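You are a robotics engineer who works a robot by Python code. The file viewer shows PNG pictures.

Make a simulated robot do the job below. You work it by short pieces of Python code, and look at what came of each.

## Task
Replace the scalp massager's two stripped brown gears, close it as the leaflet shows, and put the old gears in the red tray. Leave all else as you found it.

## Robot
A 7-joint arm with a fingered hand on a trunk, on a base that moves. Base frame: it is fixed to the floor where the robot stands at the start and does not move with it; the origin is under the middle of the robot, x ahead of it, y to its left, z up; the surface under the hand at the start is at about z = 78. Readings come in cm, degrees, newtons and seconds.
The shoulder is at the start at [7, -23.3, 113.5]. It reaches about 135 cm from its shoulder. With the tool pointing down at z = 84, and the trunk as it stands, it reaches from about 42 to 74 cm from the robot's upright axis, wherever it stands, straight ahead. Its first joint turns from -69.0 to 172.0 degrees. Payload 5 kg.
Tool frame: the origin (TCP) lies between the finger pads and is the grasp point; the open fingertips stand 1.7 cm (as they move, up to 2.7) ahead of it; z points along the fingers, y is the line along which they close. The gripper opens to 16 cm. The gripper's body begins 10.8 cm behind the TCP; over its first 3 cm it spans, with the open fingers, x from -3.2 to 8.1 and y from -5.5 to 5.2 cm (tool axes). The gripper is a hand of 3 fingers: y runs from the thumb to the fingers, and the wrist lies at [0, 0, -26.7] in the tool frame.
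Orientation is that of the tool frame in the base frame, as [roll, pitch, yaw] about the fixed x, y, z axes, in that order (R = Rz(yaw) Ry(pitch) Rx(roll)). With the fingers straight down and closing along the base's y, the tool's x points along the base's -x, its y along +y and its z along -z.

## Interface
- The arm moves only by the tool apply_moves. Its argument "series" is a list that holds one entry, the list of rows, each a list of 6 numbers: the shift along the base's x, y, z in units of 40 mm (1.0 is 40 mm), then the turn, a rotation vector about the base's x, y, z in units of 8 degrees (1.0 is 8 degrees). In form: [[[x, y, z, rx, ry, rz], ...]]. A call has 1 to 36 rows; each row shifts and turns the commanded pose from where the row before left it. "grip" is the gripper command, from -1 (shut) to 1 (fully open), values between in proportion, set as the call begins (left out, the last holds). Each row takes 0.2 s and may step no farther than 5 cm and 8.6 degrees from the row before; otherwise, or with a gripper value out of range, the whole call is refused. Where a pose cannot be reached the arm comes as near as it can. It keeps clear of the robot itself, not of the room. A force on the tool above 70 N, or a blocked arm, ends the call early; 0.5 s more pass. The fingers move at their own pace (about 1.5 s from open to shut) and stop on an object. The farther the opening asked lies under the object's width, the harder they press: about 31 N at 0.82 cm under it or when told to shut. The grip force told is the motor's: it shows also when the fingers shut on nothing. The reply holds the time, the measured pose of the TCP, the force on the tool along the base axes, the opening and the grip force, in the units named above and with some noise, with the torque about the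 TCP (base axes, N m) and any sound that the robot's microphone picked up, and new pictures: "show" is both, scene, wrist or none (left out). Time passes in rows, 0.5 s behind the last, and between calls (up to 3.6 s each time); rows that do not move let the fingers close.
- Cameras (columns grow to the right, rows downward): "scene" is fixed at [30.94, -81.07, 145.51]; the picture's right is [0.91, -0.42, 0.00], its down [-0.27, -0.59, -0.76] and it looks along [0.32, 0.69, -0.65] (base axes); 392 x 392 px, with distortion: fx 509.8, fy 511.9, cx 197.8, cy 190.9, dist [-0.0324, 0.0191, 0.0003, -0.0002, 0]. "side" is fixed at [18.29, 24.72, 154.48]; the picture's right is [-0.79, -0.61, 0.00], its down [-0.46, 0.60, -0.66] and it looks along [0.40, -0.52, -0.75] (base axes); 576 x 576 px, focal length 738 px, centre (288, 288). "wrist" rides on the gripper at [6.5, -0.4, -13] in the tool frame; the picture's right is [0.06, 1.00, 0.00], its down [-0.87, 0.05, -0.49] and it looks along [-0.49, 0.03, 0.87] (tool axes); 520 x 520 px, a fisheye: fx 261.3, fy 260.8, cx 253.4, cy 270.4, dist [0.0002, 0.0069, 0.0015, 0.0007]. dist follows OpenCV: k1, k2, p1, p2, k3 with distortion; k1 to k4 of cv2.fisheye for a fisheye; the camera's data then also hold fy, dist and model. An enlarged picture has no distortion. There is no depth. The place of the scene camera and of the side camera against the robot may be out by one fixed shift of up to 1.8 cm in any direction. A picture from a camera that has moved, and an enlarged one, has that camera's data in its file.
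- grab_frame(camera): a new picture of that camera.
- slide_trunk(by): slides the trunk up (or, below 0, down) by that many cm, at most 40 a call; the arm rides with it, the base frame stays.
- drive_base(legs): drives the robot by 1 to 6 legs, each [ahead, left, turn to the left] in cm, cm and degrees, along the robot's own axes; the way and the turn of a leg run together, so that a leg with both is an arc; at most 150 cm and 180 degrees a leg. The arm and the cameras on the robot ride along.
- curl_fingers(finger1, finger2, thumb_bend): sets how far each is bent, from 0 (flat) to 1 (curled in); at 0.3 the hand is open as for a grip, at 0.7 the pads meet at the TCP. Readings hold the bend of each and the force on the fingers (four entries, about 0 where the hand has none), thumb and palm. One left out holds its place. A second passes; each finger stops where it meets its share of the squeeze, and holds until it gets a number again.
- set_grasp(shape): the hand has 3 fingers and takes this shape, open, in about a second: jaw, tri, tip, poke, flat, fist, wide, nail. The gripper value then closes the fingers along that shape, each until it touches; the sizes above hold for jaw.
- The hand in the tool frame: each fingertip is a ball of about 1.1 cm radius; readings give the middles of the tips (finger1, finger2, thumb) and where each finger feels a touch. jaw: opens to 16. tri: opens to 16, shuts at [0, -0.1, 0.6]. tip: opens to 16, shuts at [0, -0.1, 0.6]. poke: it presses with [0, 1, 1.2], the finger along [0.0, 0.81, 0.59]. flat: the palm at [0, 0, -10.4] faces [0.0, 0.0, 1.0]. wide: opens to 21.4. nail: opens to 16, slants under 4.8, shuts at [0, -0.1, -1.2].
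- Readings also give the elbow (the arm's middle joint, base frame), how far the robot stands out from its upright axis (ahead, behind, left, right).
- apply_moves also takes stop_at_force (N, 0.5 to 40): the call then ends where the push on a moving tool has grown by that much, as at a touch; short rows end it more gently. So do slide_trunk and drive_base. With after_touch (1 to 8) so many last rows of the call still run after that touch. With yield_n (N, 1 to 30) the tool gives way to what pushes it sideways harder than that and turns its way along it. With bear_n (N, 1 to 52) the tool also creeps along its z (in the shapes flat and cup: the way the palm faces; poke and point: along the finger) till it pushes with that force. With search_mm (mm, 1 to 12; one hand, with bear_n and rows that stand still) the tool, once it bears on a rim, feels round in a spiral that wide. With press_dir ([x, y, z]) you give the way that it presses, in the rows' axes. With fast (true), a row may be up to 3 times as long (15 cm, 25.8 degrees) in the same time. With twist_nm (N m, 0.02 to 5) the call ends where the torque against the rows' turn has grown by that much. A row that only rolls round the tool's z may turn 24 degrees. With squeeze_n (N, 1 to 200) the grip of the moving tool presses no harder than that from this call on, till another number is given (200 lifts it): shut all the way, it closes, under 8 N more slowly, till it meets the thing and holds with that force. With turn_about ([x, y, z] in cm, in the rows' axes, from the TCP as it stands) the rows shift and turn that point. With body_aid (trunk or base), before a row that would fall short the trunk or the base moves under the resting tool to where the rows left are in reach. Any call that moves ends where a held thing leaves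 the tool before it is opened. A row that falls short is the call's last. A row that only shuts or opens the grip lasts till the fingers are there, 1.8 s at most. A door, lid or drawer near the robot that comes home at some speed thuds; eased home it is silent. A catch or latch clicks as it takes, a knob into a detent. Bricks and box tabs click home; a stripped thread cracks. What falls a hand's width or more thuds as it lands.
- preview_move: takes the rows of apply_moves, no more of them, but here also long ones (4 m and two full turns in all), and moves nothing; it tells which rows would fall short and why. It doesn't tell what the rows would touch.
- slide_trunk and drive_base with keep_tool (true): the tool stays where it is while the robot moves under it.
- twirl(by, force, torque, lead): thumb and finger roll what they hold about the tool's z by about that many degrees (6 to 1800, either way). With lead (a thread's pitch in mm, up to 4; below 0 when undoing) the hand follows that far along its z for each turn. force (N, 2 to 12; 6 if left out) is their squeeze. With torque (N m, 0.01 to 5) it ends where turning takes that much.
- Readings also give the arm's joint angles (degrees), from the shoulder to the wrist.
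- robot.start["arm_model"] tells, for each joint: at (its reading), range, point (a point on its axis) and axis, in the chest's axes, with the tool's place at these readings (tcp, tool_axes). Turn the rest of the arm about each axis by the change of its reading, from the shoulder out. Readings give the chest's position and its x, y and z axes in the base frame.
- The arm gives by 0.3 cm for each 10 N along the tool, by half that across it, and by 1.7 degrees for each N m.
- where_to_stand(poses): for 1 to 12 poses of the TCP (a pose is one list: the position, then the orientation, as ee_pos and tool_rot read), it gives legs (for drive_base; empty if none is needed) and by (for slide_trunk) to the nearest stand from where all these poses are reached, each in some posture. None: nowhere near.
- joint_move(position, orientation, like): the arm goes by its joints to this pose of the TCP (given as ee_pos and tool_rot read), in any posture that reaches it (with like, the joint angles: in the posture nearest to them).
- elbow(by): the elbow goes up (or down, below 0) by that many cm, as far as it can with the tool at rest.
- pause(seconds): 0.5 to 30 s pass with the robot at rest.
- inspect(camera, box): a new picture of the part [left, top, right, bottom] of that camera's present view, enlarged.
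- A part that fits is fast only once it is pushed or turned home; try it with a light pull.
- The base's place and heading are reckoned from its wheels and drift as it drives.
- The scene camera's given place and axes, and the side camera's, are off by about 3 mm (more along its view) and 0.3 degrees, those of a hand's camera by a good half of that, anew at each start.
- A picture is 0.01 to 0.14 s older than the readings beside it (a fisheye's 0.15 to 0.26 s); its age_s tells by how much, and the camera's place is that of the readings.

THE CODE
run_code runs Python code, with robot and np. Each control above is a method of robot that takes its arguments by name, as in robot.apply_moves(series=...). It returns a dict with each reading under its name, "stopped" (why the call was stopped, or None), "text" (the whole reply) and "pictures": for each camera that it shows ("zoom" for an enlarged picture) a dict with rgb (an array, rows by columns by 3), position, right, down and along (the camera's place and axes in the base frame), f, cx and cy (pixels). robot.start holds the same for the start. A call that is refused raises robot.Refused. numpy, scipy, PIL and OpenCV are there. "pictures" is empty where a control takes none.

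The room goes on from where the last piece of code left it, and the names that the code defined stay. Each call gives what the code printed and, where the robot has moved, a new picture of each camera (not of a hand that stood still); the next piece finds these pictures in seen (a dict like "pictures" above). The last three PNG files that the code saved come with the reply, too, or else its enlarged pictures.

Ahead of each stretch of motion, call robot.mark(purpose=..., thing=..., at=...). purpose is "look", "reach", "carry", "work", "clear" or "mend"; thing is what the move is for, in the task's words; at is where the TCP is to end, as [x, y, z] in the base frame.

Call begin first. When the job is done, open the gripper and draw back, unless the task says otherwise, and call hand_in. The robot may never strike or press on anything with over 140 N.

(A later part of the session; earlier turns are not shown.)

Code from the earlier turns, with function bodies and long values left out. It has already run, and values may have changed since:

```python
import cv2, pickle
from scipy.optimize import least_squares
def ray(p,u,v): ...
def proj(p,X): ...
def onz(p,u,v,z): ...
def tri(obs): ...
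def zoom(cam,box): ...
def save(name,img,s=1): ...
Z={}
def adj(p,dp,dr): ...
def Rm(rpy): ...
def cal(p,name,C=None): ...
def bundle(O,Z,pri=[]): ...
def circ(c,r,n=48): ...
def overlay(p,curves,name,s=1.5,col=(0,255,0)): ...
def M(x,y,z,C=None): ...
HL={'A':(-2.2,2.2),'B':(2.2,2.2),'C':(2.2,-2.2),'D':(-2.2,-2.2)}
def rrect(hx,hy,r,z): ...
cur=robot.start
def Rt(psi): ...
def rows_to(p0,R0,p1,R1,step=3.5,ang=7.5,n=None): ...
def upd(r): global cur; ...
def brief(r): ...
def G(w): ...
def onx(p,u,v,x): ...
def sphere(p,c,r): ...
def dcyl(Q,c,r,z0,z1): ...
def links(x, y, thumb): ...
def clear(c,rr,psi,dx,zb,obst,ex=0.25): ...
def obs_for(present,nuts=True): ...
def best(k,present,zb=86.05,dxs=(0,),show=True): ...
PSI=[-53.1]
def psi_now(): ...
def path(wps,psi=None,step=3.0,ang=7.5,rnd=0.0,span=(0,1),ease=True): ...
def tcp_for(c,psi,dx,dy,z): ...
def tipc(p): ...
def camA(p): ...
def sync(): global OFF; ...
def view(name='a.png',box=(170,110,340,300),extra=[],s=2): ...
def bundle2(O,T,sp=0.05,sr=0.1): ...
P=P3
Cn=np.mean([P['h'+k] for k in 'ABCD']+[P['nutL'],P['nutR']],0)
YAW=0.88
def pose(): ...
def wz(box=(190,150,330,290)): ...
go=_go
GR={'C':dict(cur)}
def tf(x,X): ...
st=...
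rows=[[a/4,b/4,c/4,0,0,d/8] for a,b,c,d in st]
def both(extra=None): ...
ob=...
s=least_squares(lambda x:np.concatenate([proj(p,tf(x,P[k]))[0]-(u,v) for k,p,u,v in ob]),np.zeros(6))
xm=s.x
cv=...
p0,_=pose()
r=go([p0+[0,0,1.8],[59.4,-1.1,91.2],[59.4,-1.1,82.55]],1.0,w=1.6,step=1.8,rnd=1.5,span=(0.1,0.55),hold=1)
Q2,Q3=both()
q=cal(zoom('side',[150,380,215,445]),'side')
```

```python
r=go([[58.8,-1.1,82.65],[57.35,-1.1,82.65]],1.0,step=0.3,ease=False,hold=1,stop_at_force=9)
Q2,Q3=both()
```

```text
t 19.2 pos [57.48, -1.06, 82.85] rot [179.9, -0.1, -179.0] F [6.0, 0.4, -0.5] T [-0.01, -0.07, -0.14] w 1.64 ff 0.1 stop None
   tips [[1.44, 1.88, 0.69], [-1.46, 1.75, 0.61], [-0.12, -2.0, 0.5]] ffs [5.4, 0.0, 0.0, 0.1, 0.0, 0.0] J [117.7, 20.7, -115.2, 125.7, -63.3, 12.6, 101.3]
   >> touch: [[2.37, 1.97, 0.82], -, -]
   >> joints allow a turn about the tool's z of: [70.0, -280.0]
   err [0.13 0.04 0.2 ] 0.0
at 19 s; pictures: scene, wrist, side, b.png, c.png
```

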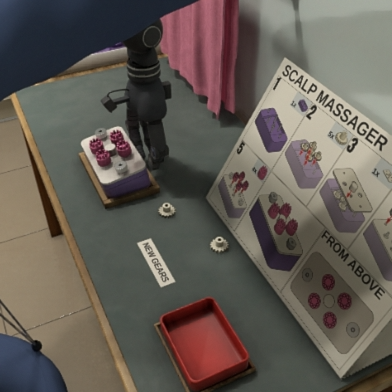

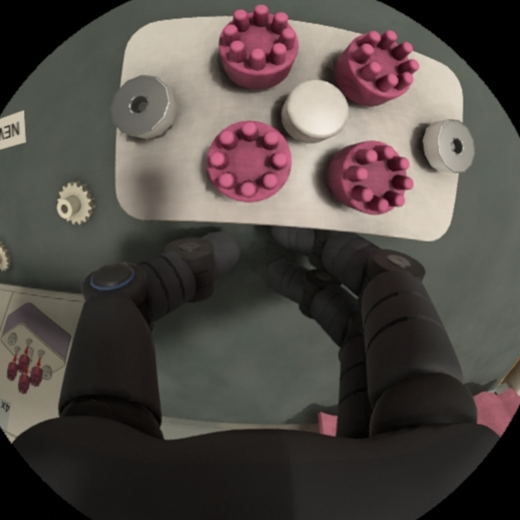

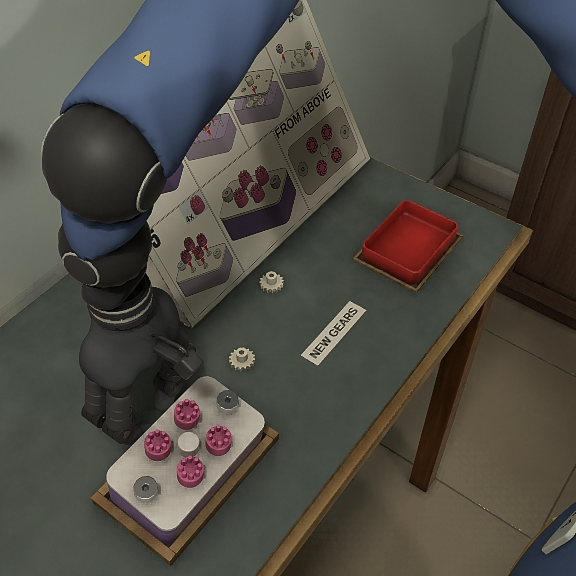

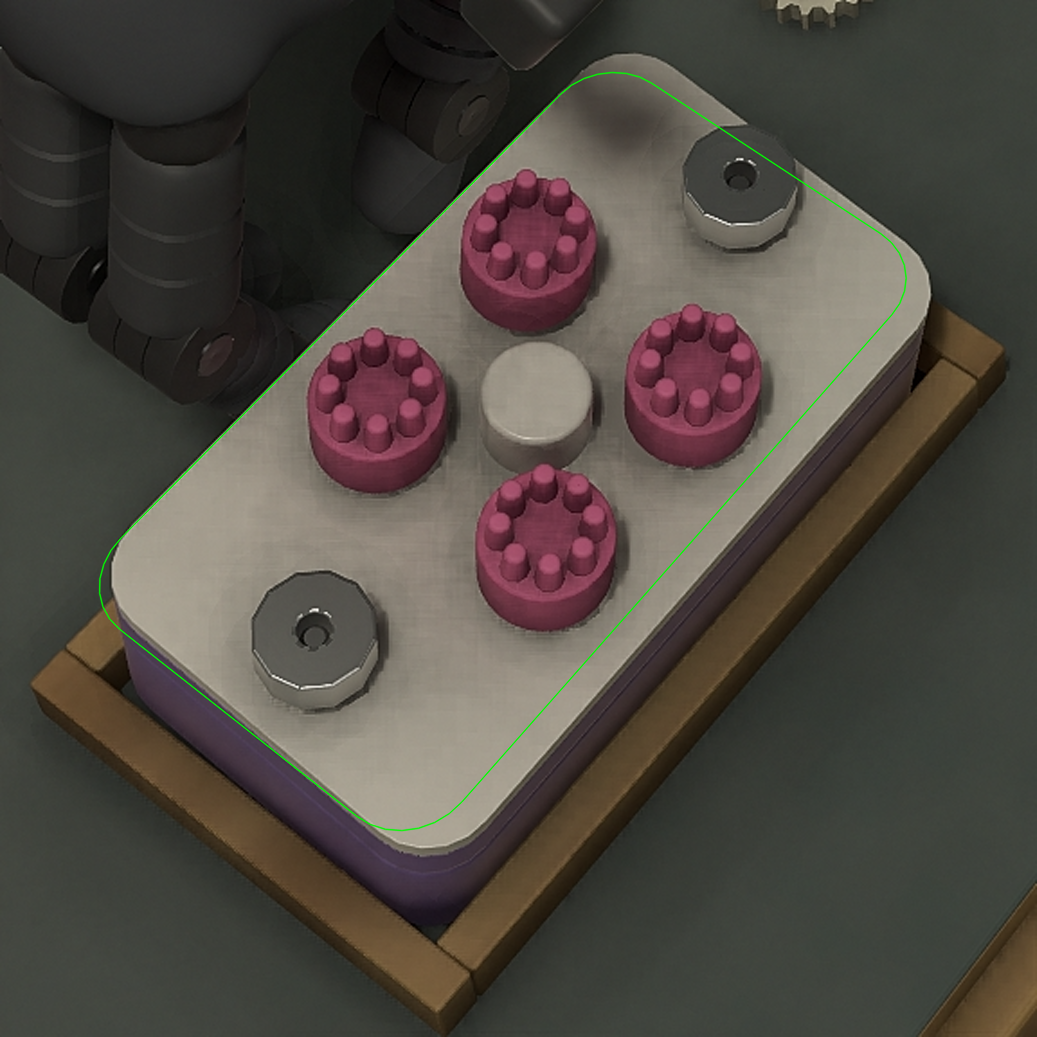

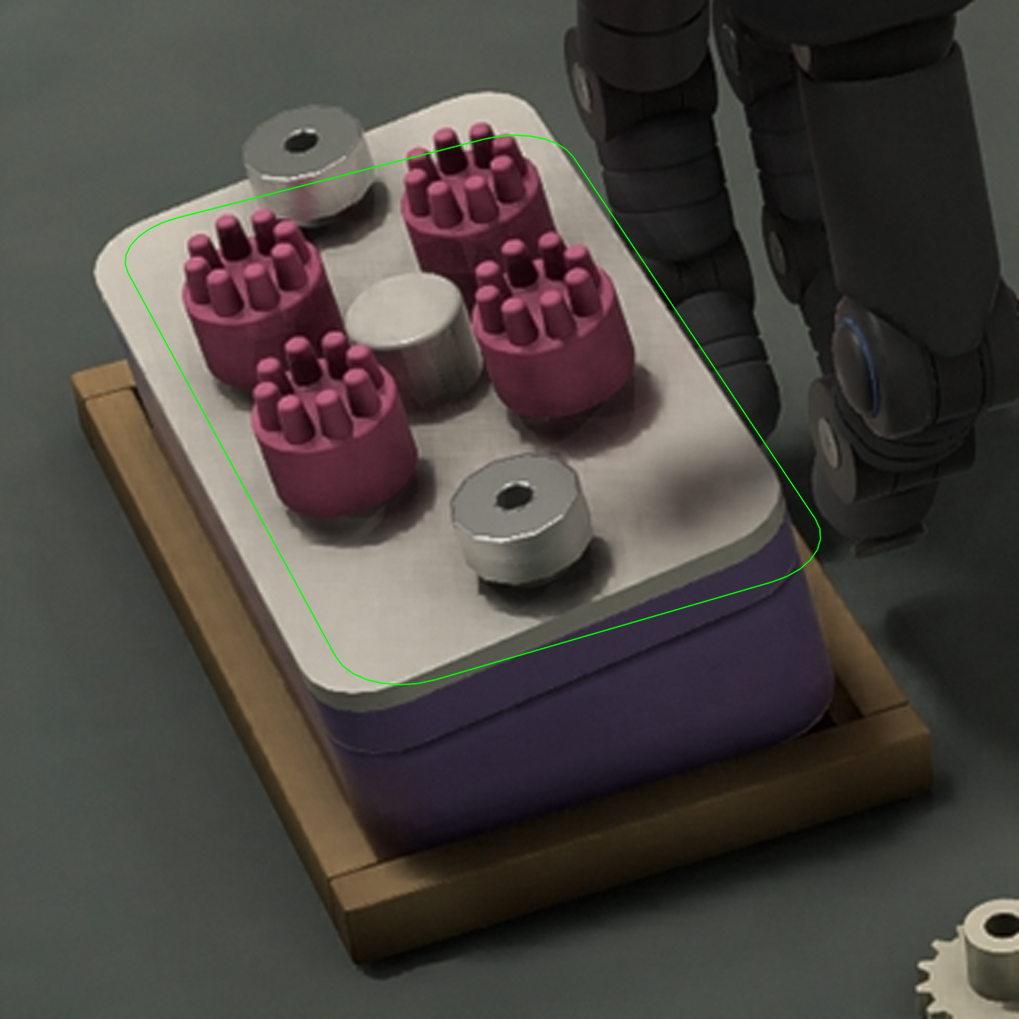

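```python
def fitm(ob,x0=np.zeros(6)):
    s=least_squares(lambda x:np.concatenate([proj(p,tf(x,P[k]))[0]-(u,v) for k,p,u,v in ob]),x0); print(s.x,np.round(s.fun,1)); return s.x
xm=fitm([('nutL',Q2,314/1.8,630/1.8),('nutR',Q2,739/1.8,175/1.8),('nutR',Q3,514/2.6,496/2.6),('nutL',Q3,302/2.6,141/2.6),('knob',Q2,537/1.8,391/1.8),('knob',Q3,404/2.6,309/2.6),('hA',Q2,546/1.8,519/1.8),('hD',Q2,695/1.8,356/1.8),('hB',Q2,376/1.8,381/1.8)])
for sx,sy in[(1,1),(1,-1),(-1,-1),(-1,1)]: print(sx,sy,tf(xm,M(sx*4.6,sy*6.6,79.2)),tf(xm,M(sx*3.2,sy*8,79.2)),tf(xm,M(sx*4.6,sy*6.6,80.45)))
```

```text
[ 0.097 -0.028  0.677 -0.057 -8.55  -0.105] [-0.4  0.5  0.4  0.2  0.8 -0.3  0.2  0.1  0.1  0.5 -0.4 -0.2 -0.1 -0.1 -0.  -0.2  0.5 -0.6]
1 1 [55.165  7.137 80.54 ] [53.762  8.518 80.328] [54.979  7.138 81.776]
1 -1 [55.34  -6.062 80.581] [53.975 -7.481 80.378] [55.154 -6.06  81.818]
-1 -1 [46.243 -6.187 79.214] [47.646 -7.568 79.426] [46.058 -6.185 80.45 ]
-1 1 [46.068  7.012 79.173] [47.434  8.431 79.376] [45.882  7.013 80.409]
at 19 s; pictures: none, as the robot has not moved
```

```python
rows=[[0.06/4,0,-0.25/4,0,0,0]]*2+[[0.15/4,0,0,0,0,0]]*3+[[0.35/4,0,0.1/4,0,0,0]]*2
r=upd(robot.apply_moves(series=[rows])); brief(r)
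Q2,Q3=both()
```

```text
t 20.9 pos [58.57, -1.21, 82.42] rot [179.9, -0.4, -178.8] F [-0.1, 1.0, 0.5] T [-0.04, -0.02, 0.03] w 1.64 ff 0.1 stop None
   tips [[1.44, 1.88, 0.69], [-1.46, 1.75, 0.61], [-0.12, -2.0, 0.5]] ffs [0.0, 0.1, 0.1, 0.1, 0.0, 0.0] J [117.2, 20.8, -115.5, 124.1, -63.4, 12.9, 99.4]
   >> joints allow a turn about the tool's z of: [70.0, -270.0]
at 21 s; pictures: scene, wrist, side, b.png, c.png
```

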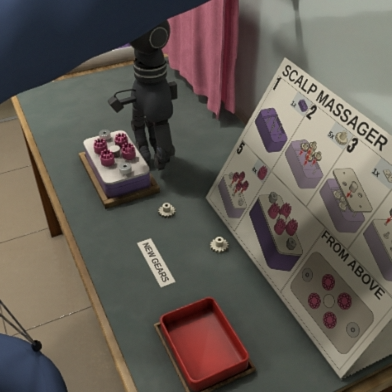

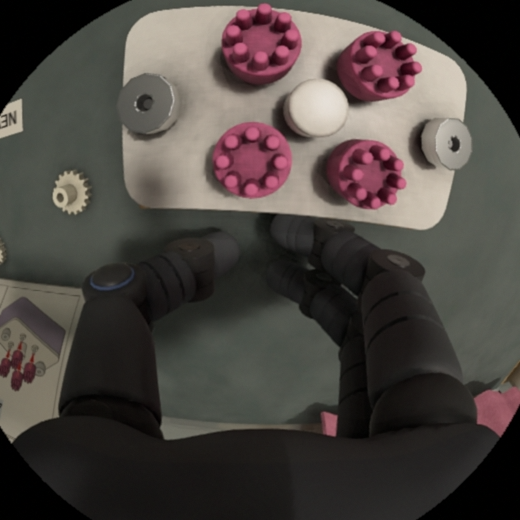

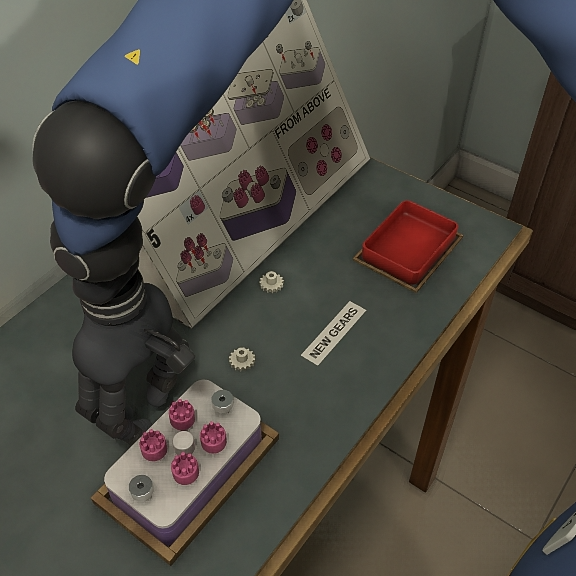

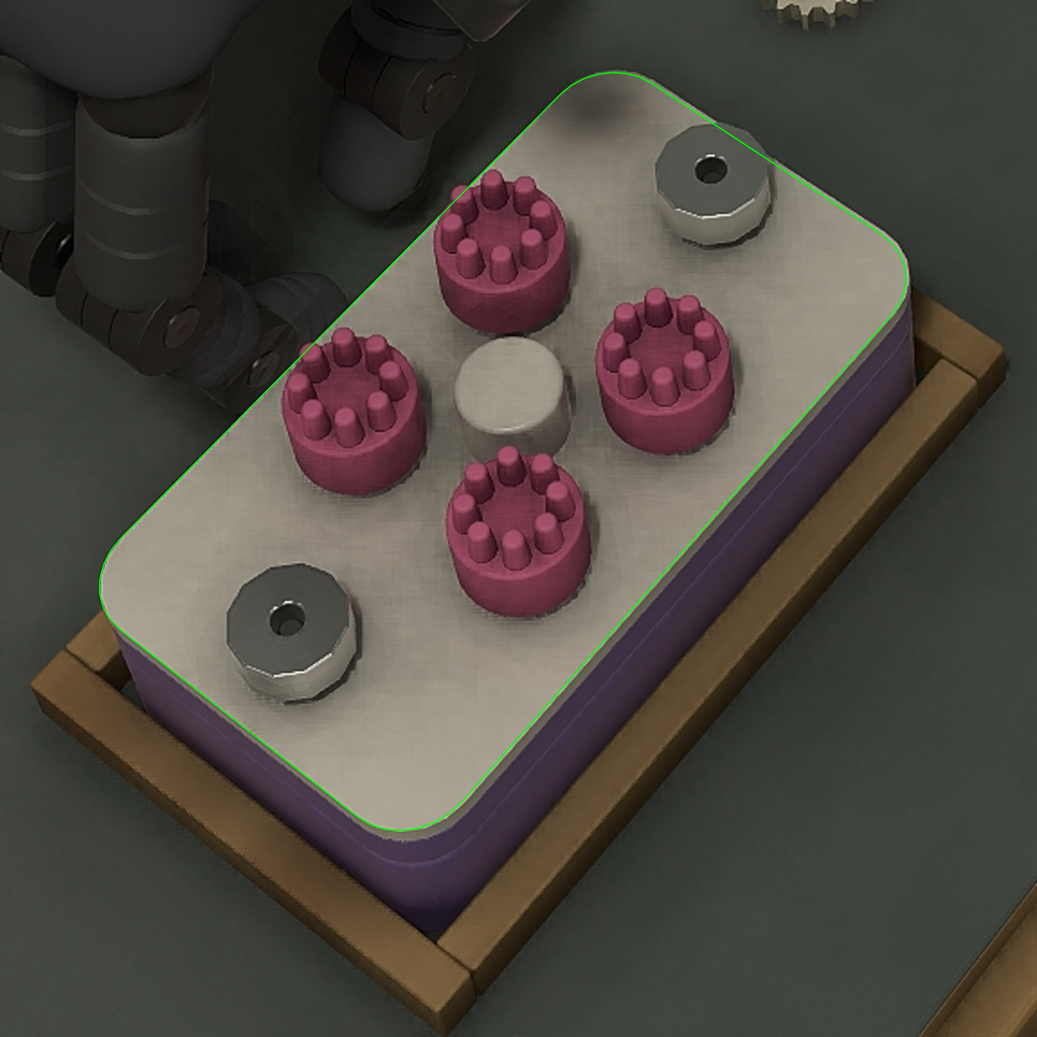

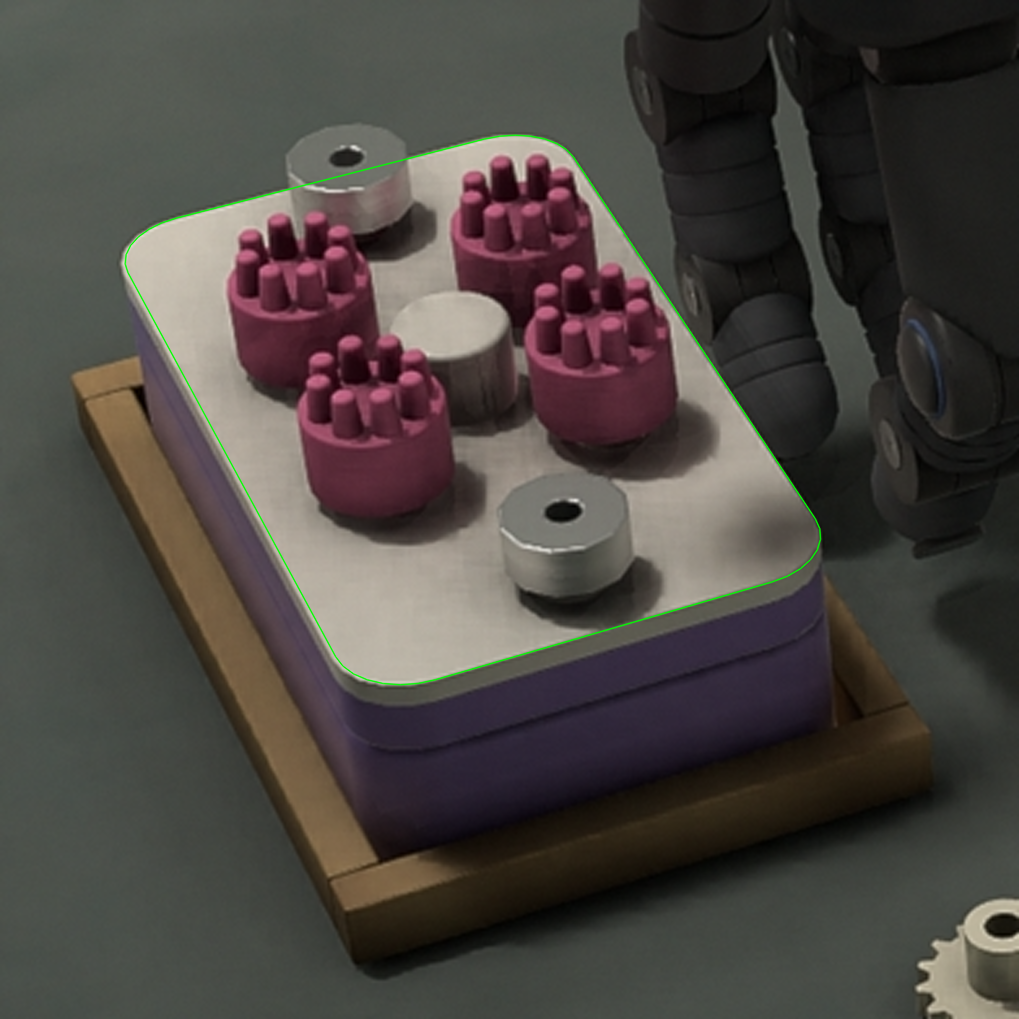

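```python
a=zoom('scene',[80,122,156,198]);b=zoom('side',[120,380,250,510])
def blend(x,y):
    g=lambda z:cv2.cvtColor(z.astype(np.uint8),cv2.COLOR_RGB2GRAY).astype(float)
    X,Y=g(x),g(y); X*=120/X.mean();Y*=120/Y.mean(); return np.clip(np.stack([X,Y,Y],2),0,255)
save('a.png',blend(Z['scene_m']['rgb'],a['rgb']),2.5);save('b.png',blend(Z['side_m']['rgb'],b['rgb']),1.7)
q=zoom('scene',[112,138,144,170]);save('c.png',q['rgb'],2)
```

```text
at 21 s; pictures: a.png, b.png, c.png
```

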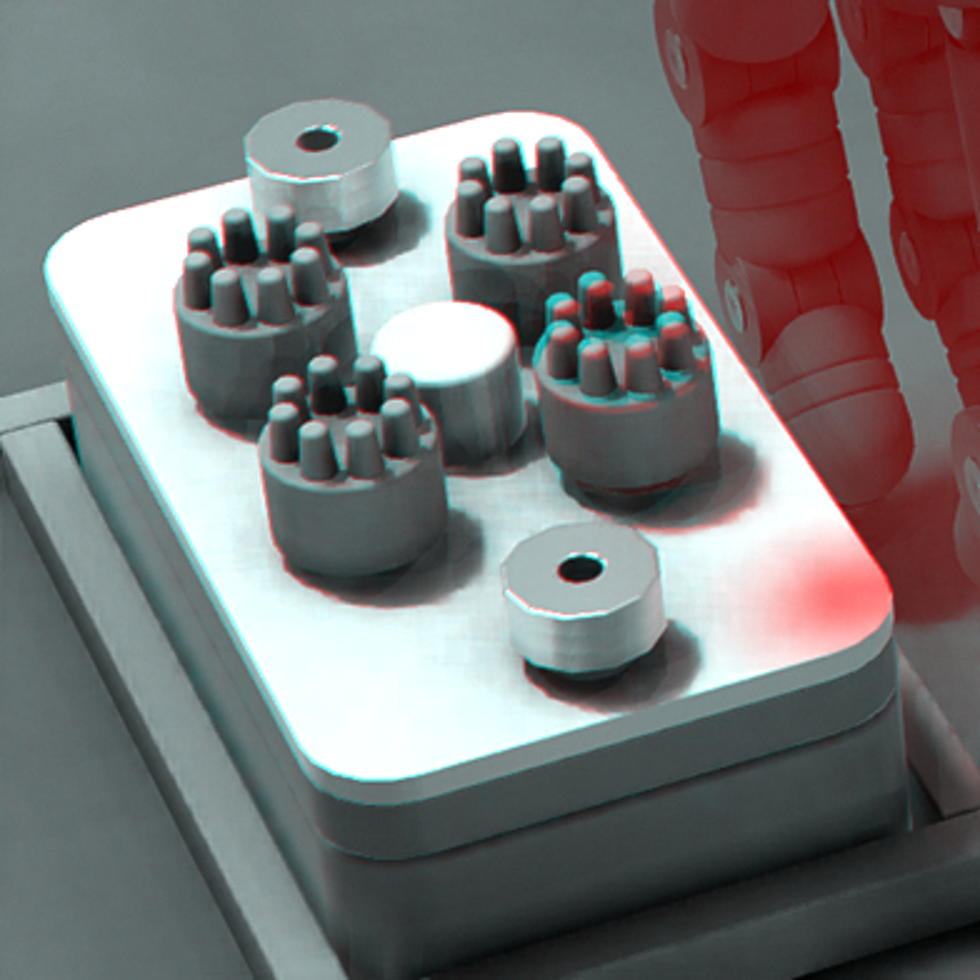

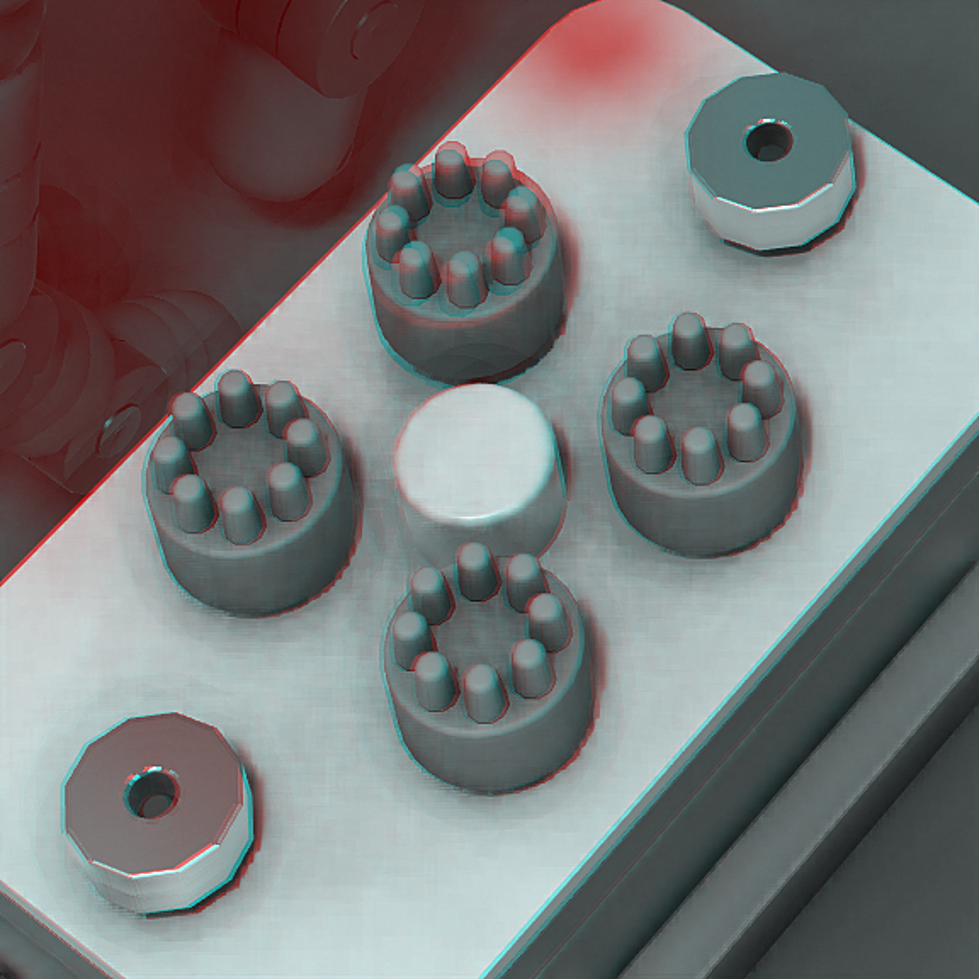

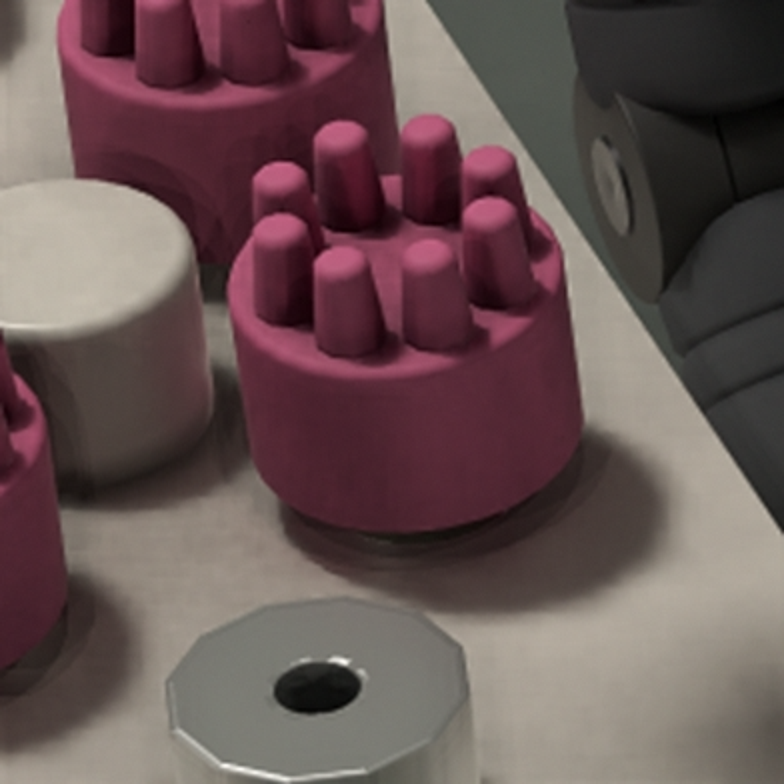

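```python
def links(x,y,thumb):
    s=-1 if thumb else 1
    k=[(0,0),(1.25,2.25),(3.6,5.7)] if thumb else [(0,0),(1.95,1.8),(3.4,5.7)]
    pts=[];rad=[]
    for i in range(2):
        for t in np.linspace(0,1,7):
            pts.append((x,y+s*(k[i][0]*(1-t)+k[i+1][0]*t),k[i][1]*(1-t)+k[i+1][1]*t)); rad.append(1.07+0.12*min(1,i+t))
    return np.array(pts),np.array(rad)
def clear(c,rr,psi,dx,zb,obst,ex=0.25):
    R=Rt(psi).as_matrix(); ex_,ey=R[:2,0],R[:2,1]; L=rr+1.05
    yf=max(np.sqrt(L*L-(1.5-dx)**2),np.sqrt(L*L-(1.5+dx)**2)); out=[]
    for x,th in((1.5,0),(-1.5,0),(0,1)):
        yc=np.sqrt(L*L-(x-dx)**2); m=9
        for y in ([-yc,-yc-ex] if th else [yc,yf+ex]):
            q,rad=links(x-dx,y,th); Q=np.c_[np.array(c)+np.outer(q[:,0],ex_)+np.outer(q[:,1],ey),zb+q[:,2]+(0.08 if th else 0)]
            m=min(m,min((dcyl(Q,*o)-rad).min() for o in obst))
        out.append(m)
    return np.array(out)
def obs_for(present,nuts=True):
    ob=[((0,0),1.1,84.2,85.85)]+([((0,y),1.2,84.2,85.78) for y in(-6.32,6.32)] if nuts else [])
    for k,c in HL.items():
        ob+= [(c,1.35,84.6,86.2),(c,1.2,86.2,87.1)] if k in present else [(c,0.3,84.2,86.0)]
    return ob
def best(k,present,zb=85.7,dxs=(0,)):
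    ob=[o for o in obs_for(present) if tuple(o[0])!=HL[k]]
    for dx in dxs:
        ps=np.arange(-70,290,2.);v=np.array([clear(HL[k],1.33,p,dx,zb,ob).min() for p in ps])
        print(k,present,dx,[(float(ps[i]),round(float(v[i]),2)) for i in range(len(ps)) if v[i]>=v[i-1] and v[i]>v[(i+1)%len(ps)] and v[i]>-0.15])
best('C','ABD',dxs=(0,.1,.2,.3))
for k,pr in[('D','AB'),('A','B'),('B',''),('B','A')]: best(k,pr,dxs=(0,))
```

```text
C ABD 0 [(-60.0, -0.13), (150.0, -0.13)]
C ABD 0.1 [(-60.0, -0.03)]
C ABD 0.2 [(-60.0, 0.07)]
C ABD 0.3 [(-60.0, 0.18)]
D AB 0 [(74.0, 0.38), (212.0, 0.0)]
A B 0 [(-26.0, 0.03), (126.0, 0.22)]
B  0 [(28.0, 0.15), (246.0, 0.71)]
B A 0 [(26.0, 0.03), (234.0, 0.22)]
at 21 s; pictures: none, as the robot has not moved
```

```python
Cn=Cn+[-0.03,0,0]
psiC=-60+YAW; tC=tcp_for(M(*HL['C'],0)+[-0.03,0.05,0],psiC,0.25,0.03,86.36)
p0,_=pose(); robot.mark(purpose='reach',thing='massage head',at=list(tC))
r=go([[59.0,-1.2,91.0],tC+[0,0,4.6],tC+[0,0,2.6]],psiC,w=2.9,step=2.0,rnd=1.8,span=(0.35,0.85))
r=go([tC+[0,0,1.8],tC],psiC,step=0.8,rnd=0.4,span=(0,0.3),stop_at_force=4)
if not r['stopped']:
    r=upd(robot.apply_moves(series=[[[0]*6]*8],grip=-1,squeeze_n=5)); brief(r)
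p=view(box=(200,190,320,310),extra=[circ(M(*HL[k],86.21),1.33) for k in HL])
```

```text
t 24.7 pos [52.93, -1.81, 88.97] rot [179.9, 0.3, 121.0] F [-0.3, -0.5, 0.1] T [-0.01, 0.03, 0.0] w 2.91 ff 0.0 stop None
   tips [[1.47, 2.46, 0.71], [-1.44, 2.52, 0.61], [-0.05, -2.64, 0.52]] ffs [0.0, 0.0, 0.0, 0.1, 0.1, 0.0] J [120.7, 23.1, -108.0, 131.6, -67.8, 17.1, 166.3]
   >> joints allow a turn about the tool's z of: [0.0, -340.0]
   err [0.046 0.033 0.01 ] 0.12
t 26.2 pos [52.91, -1.87, 86.28] rot [-180.0, 0.0, 120.8] F [0.1, -1.0, 1.1] T [-0.03, 0.04, 0.01] w 2.9 ff 0.1 stop None
   tips [[1.47, 2.46, 0.71], [-1.44, 2.52, 0.61], [-0.06, -2.57, 0.42]] ffs [0.1, 0.0, 0.1, 0.0, 0.7, 0.0] J [118.3, 22.7, -109.1, 131.7, -67.5, 14.2, 166.6]
   >> touch: [-, -, [1.05, -3.09, 0.2]]
   >> joints allow a turn about the tool's z of: [0.0, -340.0]
   err [ 0.026 -0.027 -0.08 ] -0.08
t 28.4 pos [52.93, -1.83, 86.28] rot [179.9, -0.1, 120.8] F [1.2, 1.5, -0.3] T [0.04, -0.03, 0.02] w 1.45 ff 3.4 stop None
   tips [[1.39, 1.71, 0.68], [-1.52, 1.45, 0.6], [-0.01, -2.22, 0.51]] ffs [3.1, 1.8, 0.1, 0.1, 3.4, 0.0] J [118.2, 22.8, -109.1, 131.7, -67.4, 14.1, 166.7]
   >> mean force: [0.58, 0.31, 0.12]
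   >> touch: [[0.96, 0.99, 0.65], [-0.74, 0.93, 0.6], [-0.01, -1.21, 0.27]]
   >> joints allow a turn about the tool's z of: [0.0, -340.0]
at 28 s; pictures: scene, wrist, side, a.png
```

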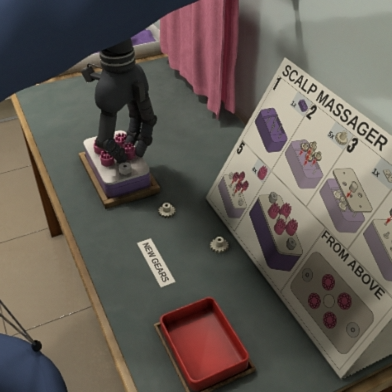

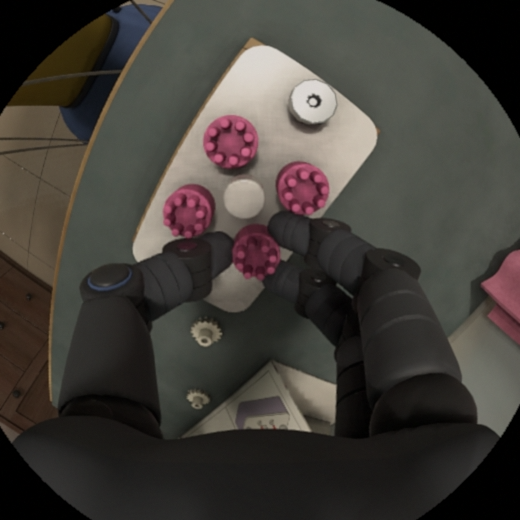

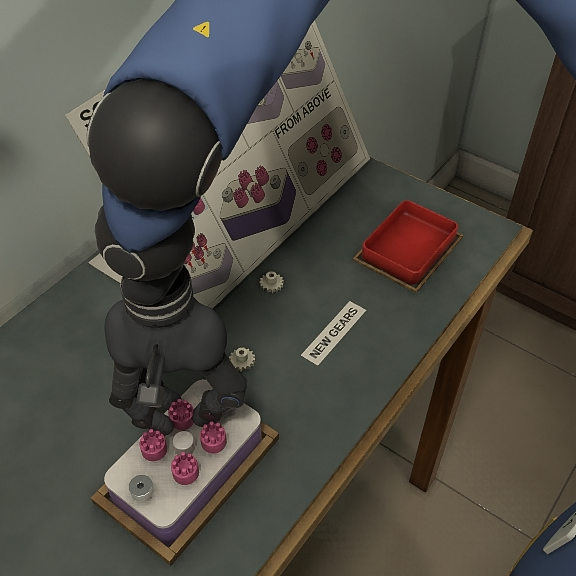

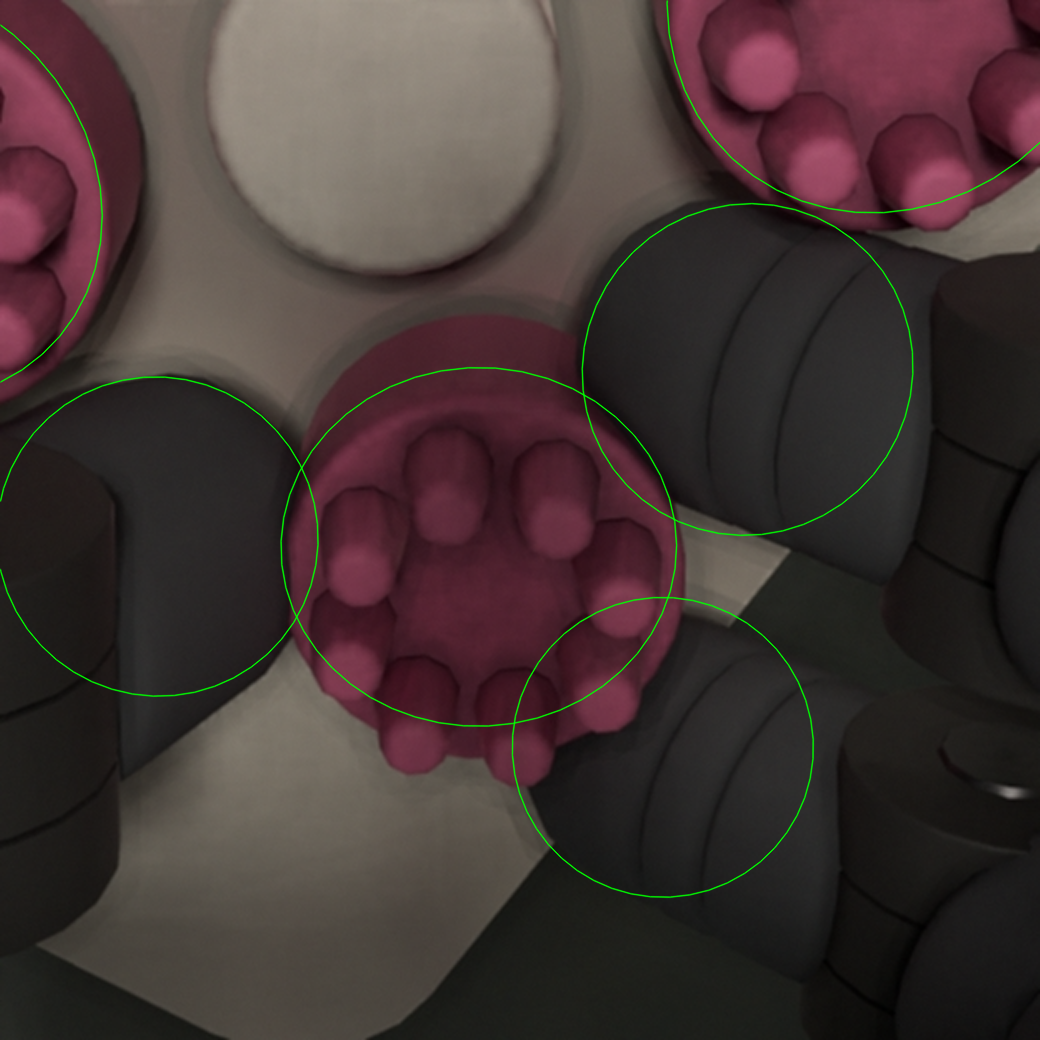

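```python
def given():
    p=robot.grab_frame(camera='wrist')['pictures']['wrist']; p0,R=pose(); return R.inv().apply(p['position']-p0)
print(given())
a=zoom('scene',[80,122,156,198]);b=zoom('side',[120,380,250,510]); REF=(a,b)
save('a.png',blend(Z['scene_m']['rgb'],a['rgb']),2.5);save('b.png',blend(Z['side_m']['rgb'],b['rgb']),1.7)
q=cal(zoom('side',[100,350,260,510]),'side'); overlay(q,[sphere(q,p['ee']+p['R'].apply(t),1.1) for t in p['tips']],'c.png',1.7)
```

```text
[  6.657  -0.481 -13.099]
at 28 s; pictures: a.png, b.png, c.png
```

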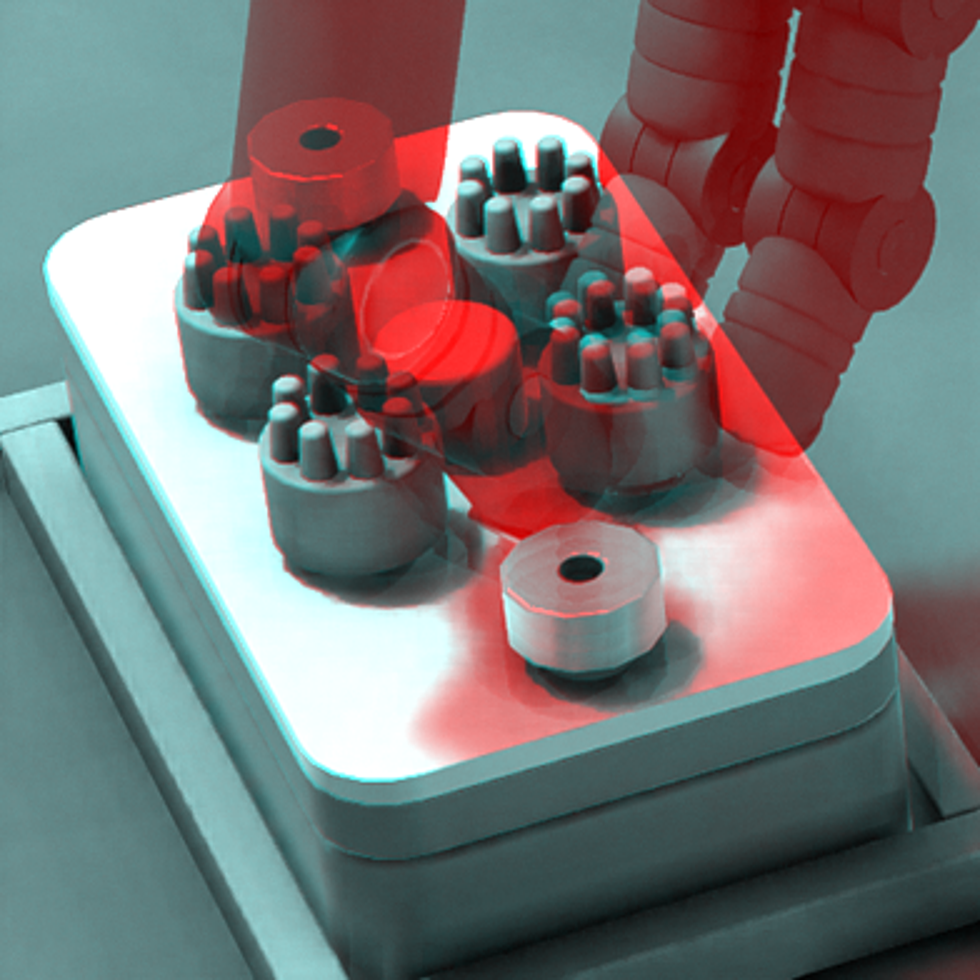

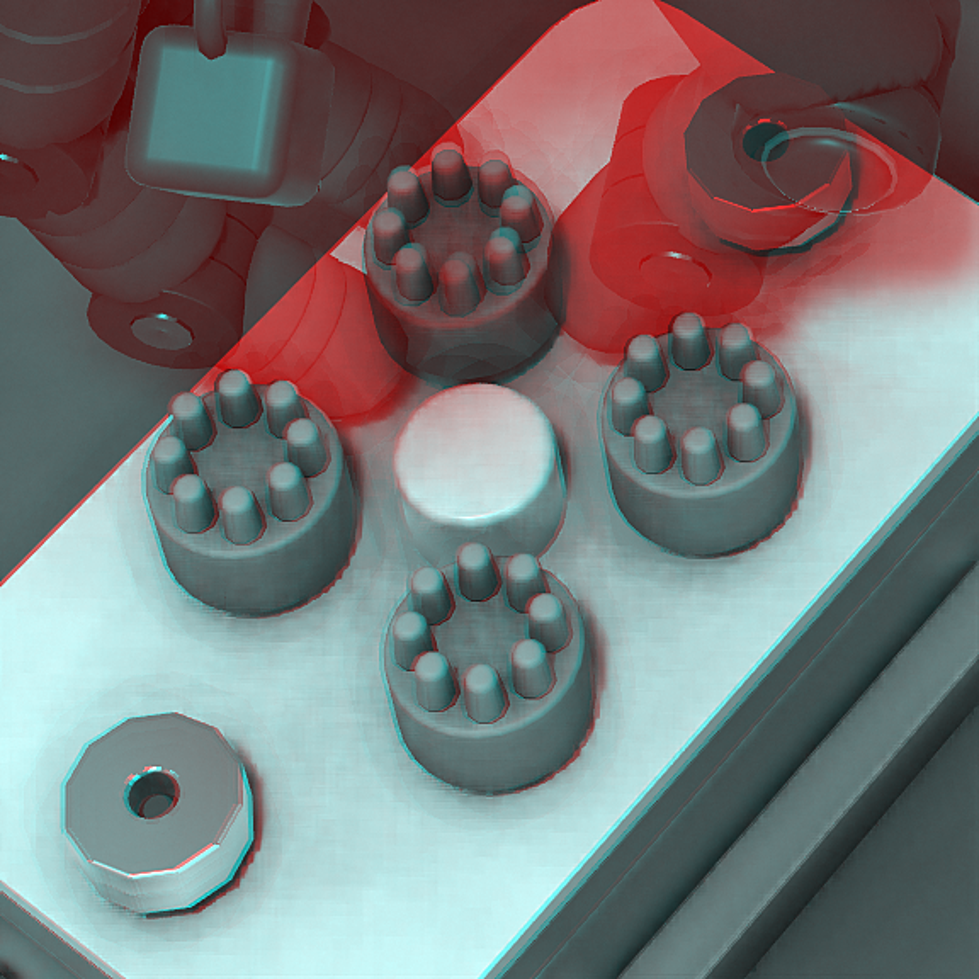

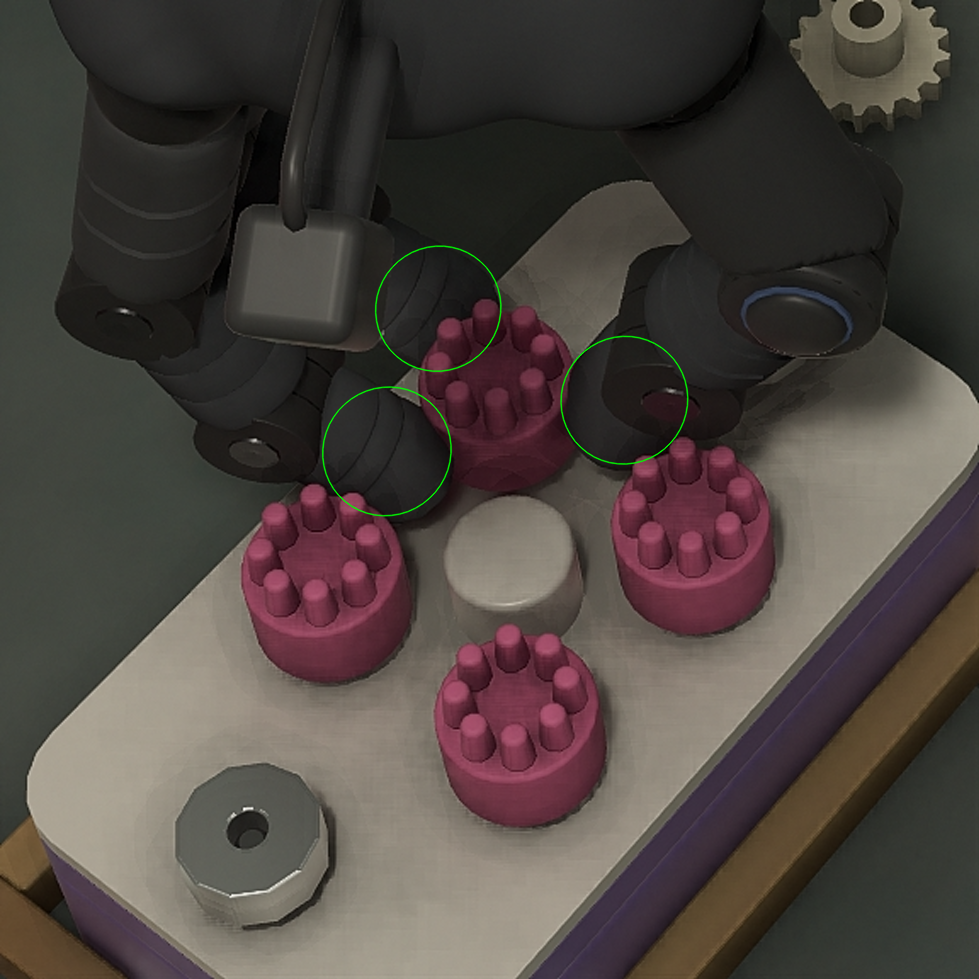

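```python
GR['C']=dict(cur); p0,_=pose()
robot.mark(purpose='work',thing='massage head',at=list(p0+[0,0,3]))
r=upd(robot.apply_moves(series=[[[0,0,0.12/4,0,0,0]]*6+[[0]*6]*2],stop_at_force=3)); brief(r)
def diff():
    a=zoom('scene',[80,122,156,198]);b=zoom('side',[120,380,250,510])
    save('a.png',blend(REF[0]['rgb'],a['rgb']),2.3);save('b.png',blend(REF[1]['rgb'],b['rgb']),1.5)
diff()
```

```text
t 29.4 pos [52.94, -1.9, 86.3] rot [179.9, -0.1, 120.7] F [1.0, 2.9, 0.8] T [0.01, -0.02, -0.01] w 1.44 ff 4.5 stop stopped in row 3: the force on the tool changed by as much as was asked; the commanded pose now lies on the row's line, as far along as the tool got
   tips [[1.48, 1.63, 0.69], [-1.52, 1.45, 0.6], [-0.01, -2.22, 0.51]] ffs [4.9, 1.7, 0.1, 0.0, 3.6, 0.0] J [118.2, 22.9, -109.1, 131.8, -67.5, 14.1, 166.6]
   >> touch: [[1.05, 1.02, 0.61], [-0.86, 0.94, 0.49], [-0.02, -1.2, 0.31]]
   >> joints allow a turn about the tool's z of: [0.0, -340.0]
   >> stopped in row 3: the force on the tool changed by as much as was asked; the commanded pose now lies on the row's line, as far along as the tool got
at 29 s; pictures: scene, wrist, side, a.png, b.png
```

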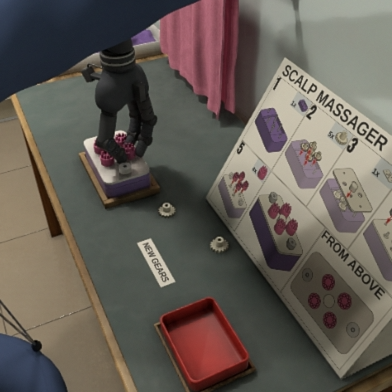

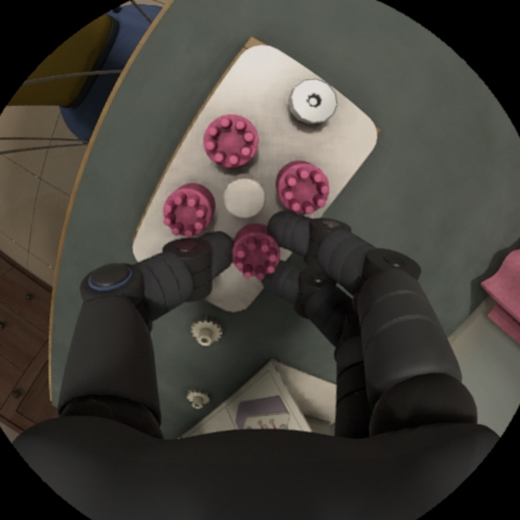

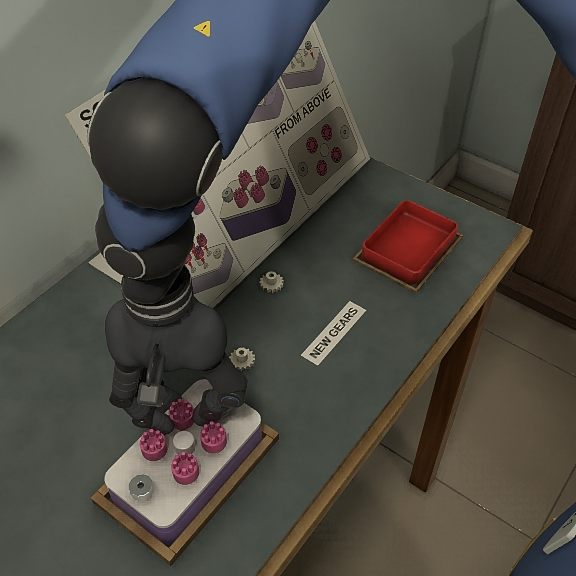

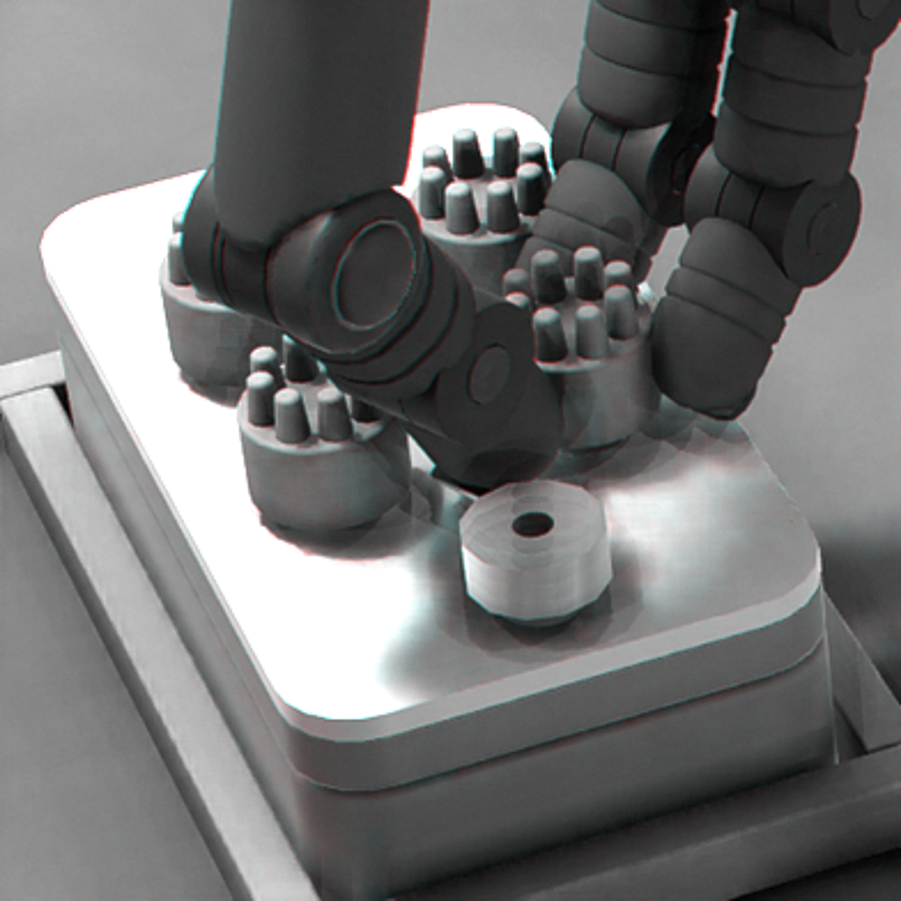

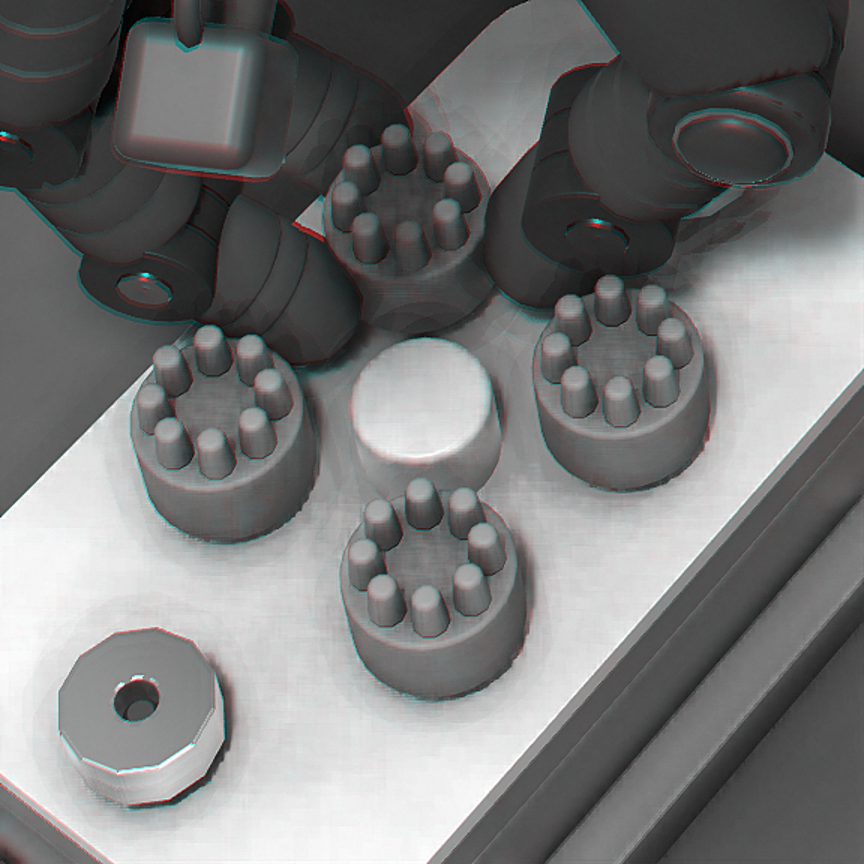

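```python
r=upd(robot.apply_moves(series=[[[0,0,0.13/4,0,0,0]]*6],yield_n=1,stop_at_force=5)); brief(r)
diff()
```

```text
t 30.9 pos [52.81, -1.84, 86.54] rot [-179.3, 0.3, 120.7] F [-0.3, 0.9, -3.1] T [0.03, -0.04, 0.03] w 1.43 ff 4.9 stop stopped in row 5: the force on the tool changed by as much as was asked; the commanded pose now lies on the row's line, as far along as the tool got
   tips [[1.48, 1.63, 0.69], [-1.52, 1.45, 0.6], [-0.01, -2.22, 0.51]] ffs [4.4, 2.3, 0.1, 0.0, 4.7, 0.0] J [118.4, 22.5, -108.9, 131.4, -67.9, 15.1, 166.6]
   >> touch: [[0.98, 1.01, 0.63], [-0.86, 0.93, 0.37], [0.01, -1.32, 0.27]]
   >> joints allow a turn about the tool's z of: [0.0, -340.0]
   >> stopped in row 5: the force on the tool changed by as much as was asked; the commanded pose now lies on the row's line, as far along as the tool got
at 31 s; pictures: scene, wrist, side, a.png, b.png
```

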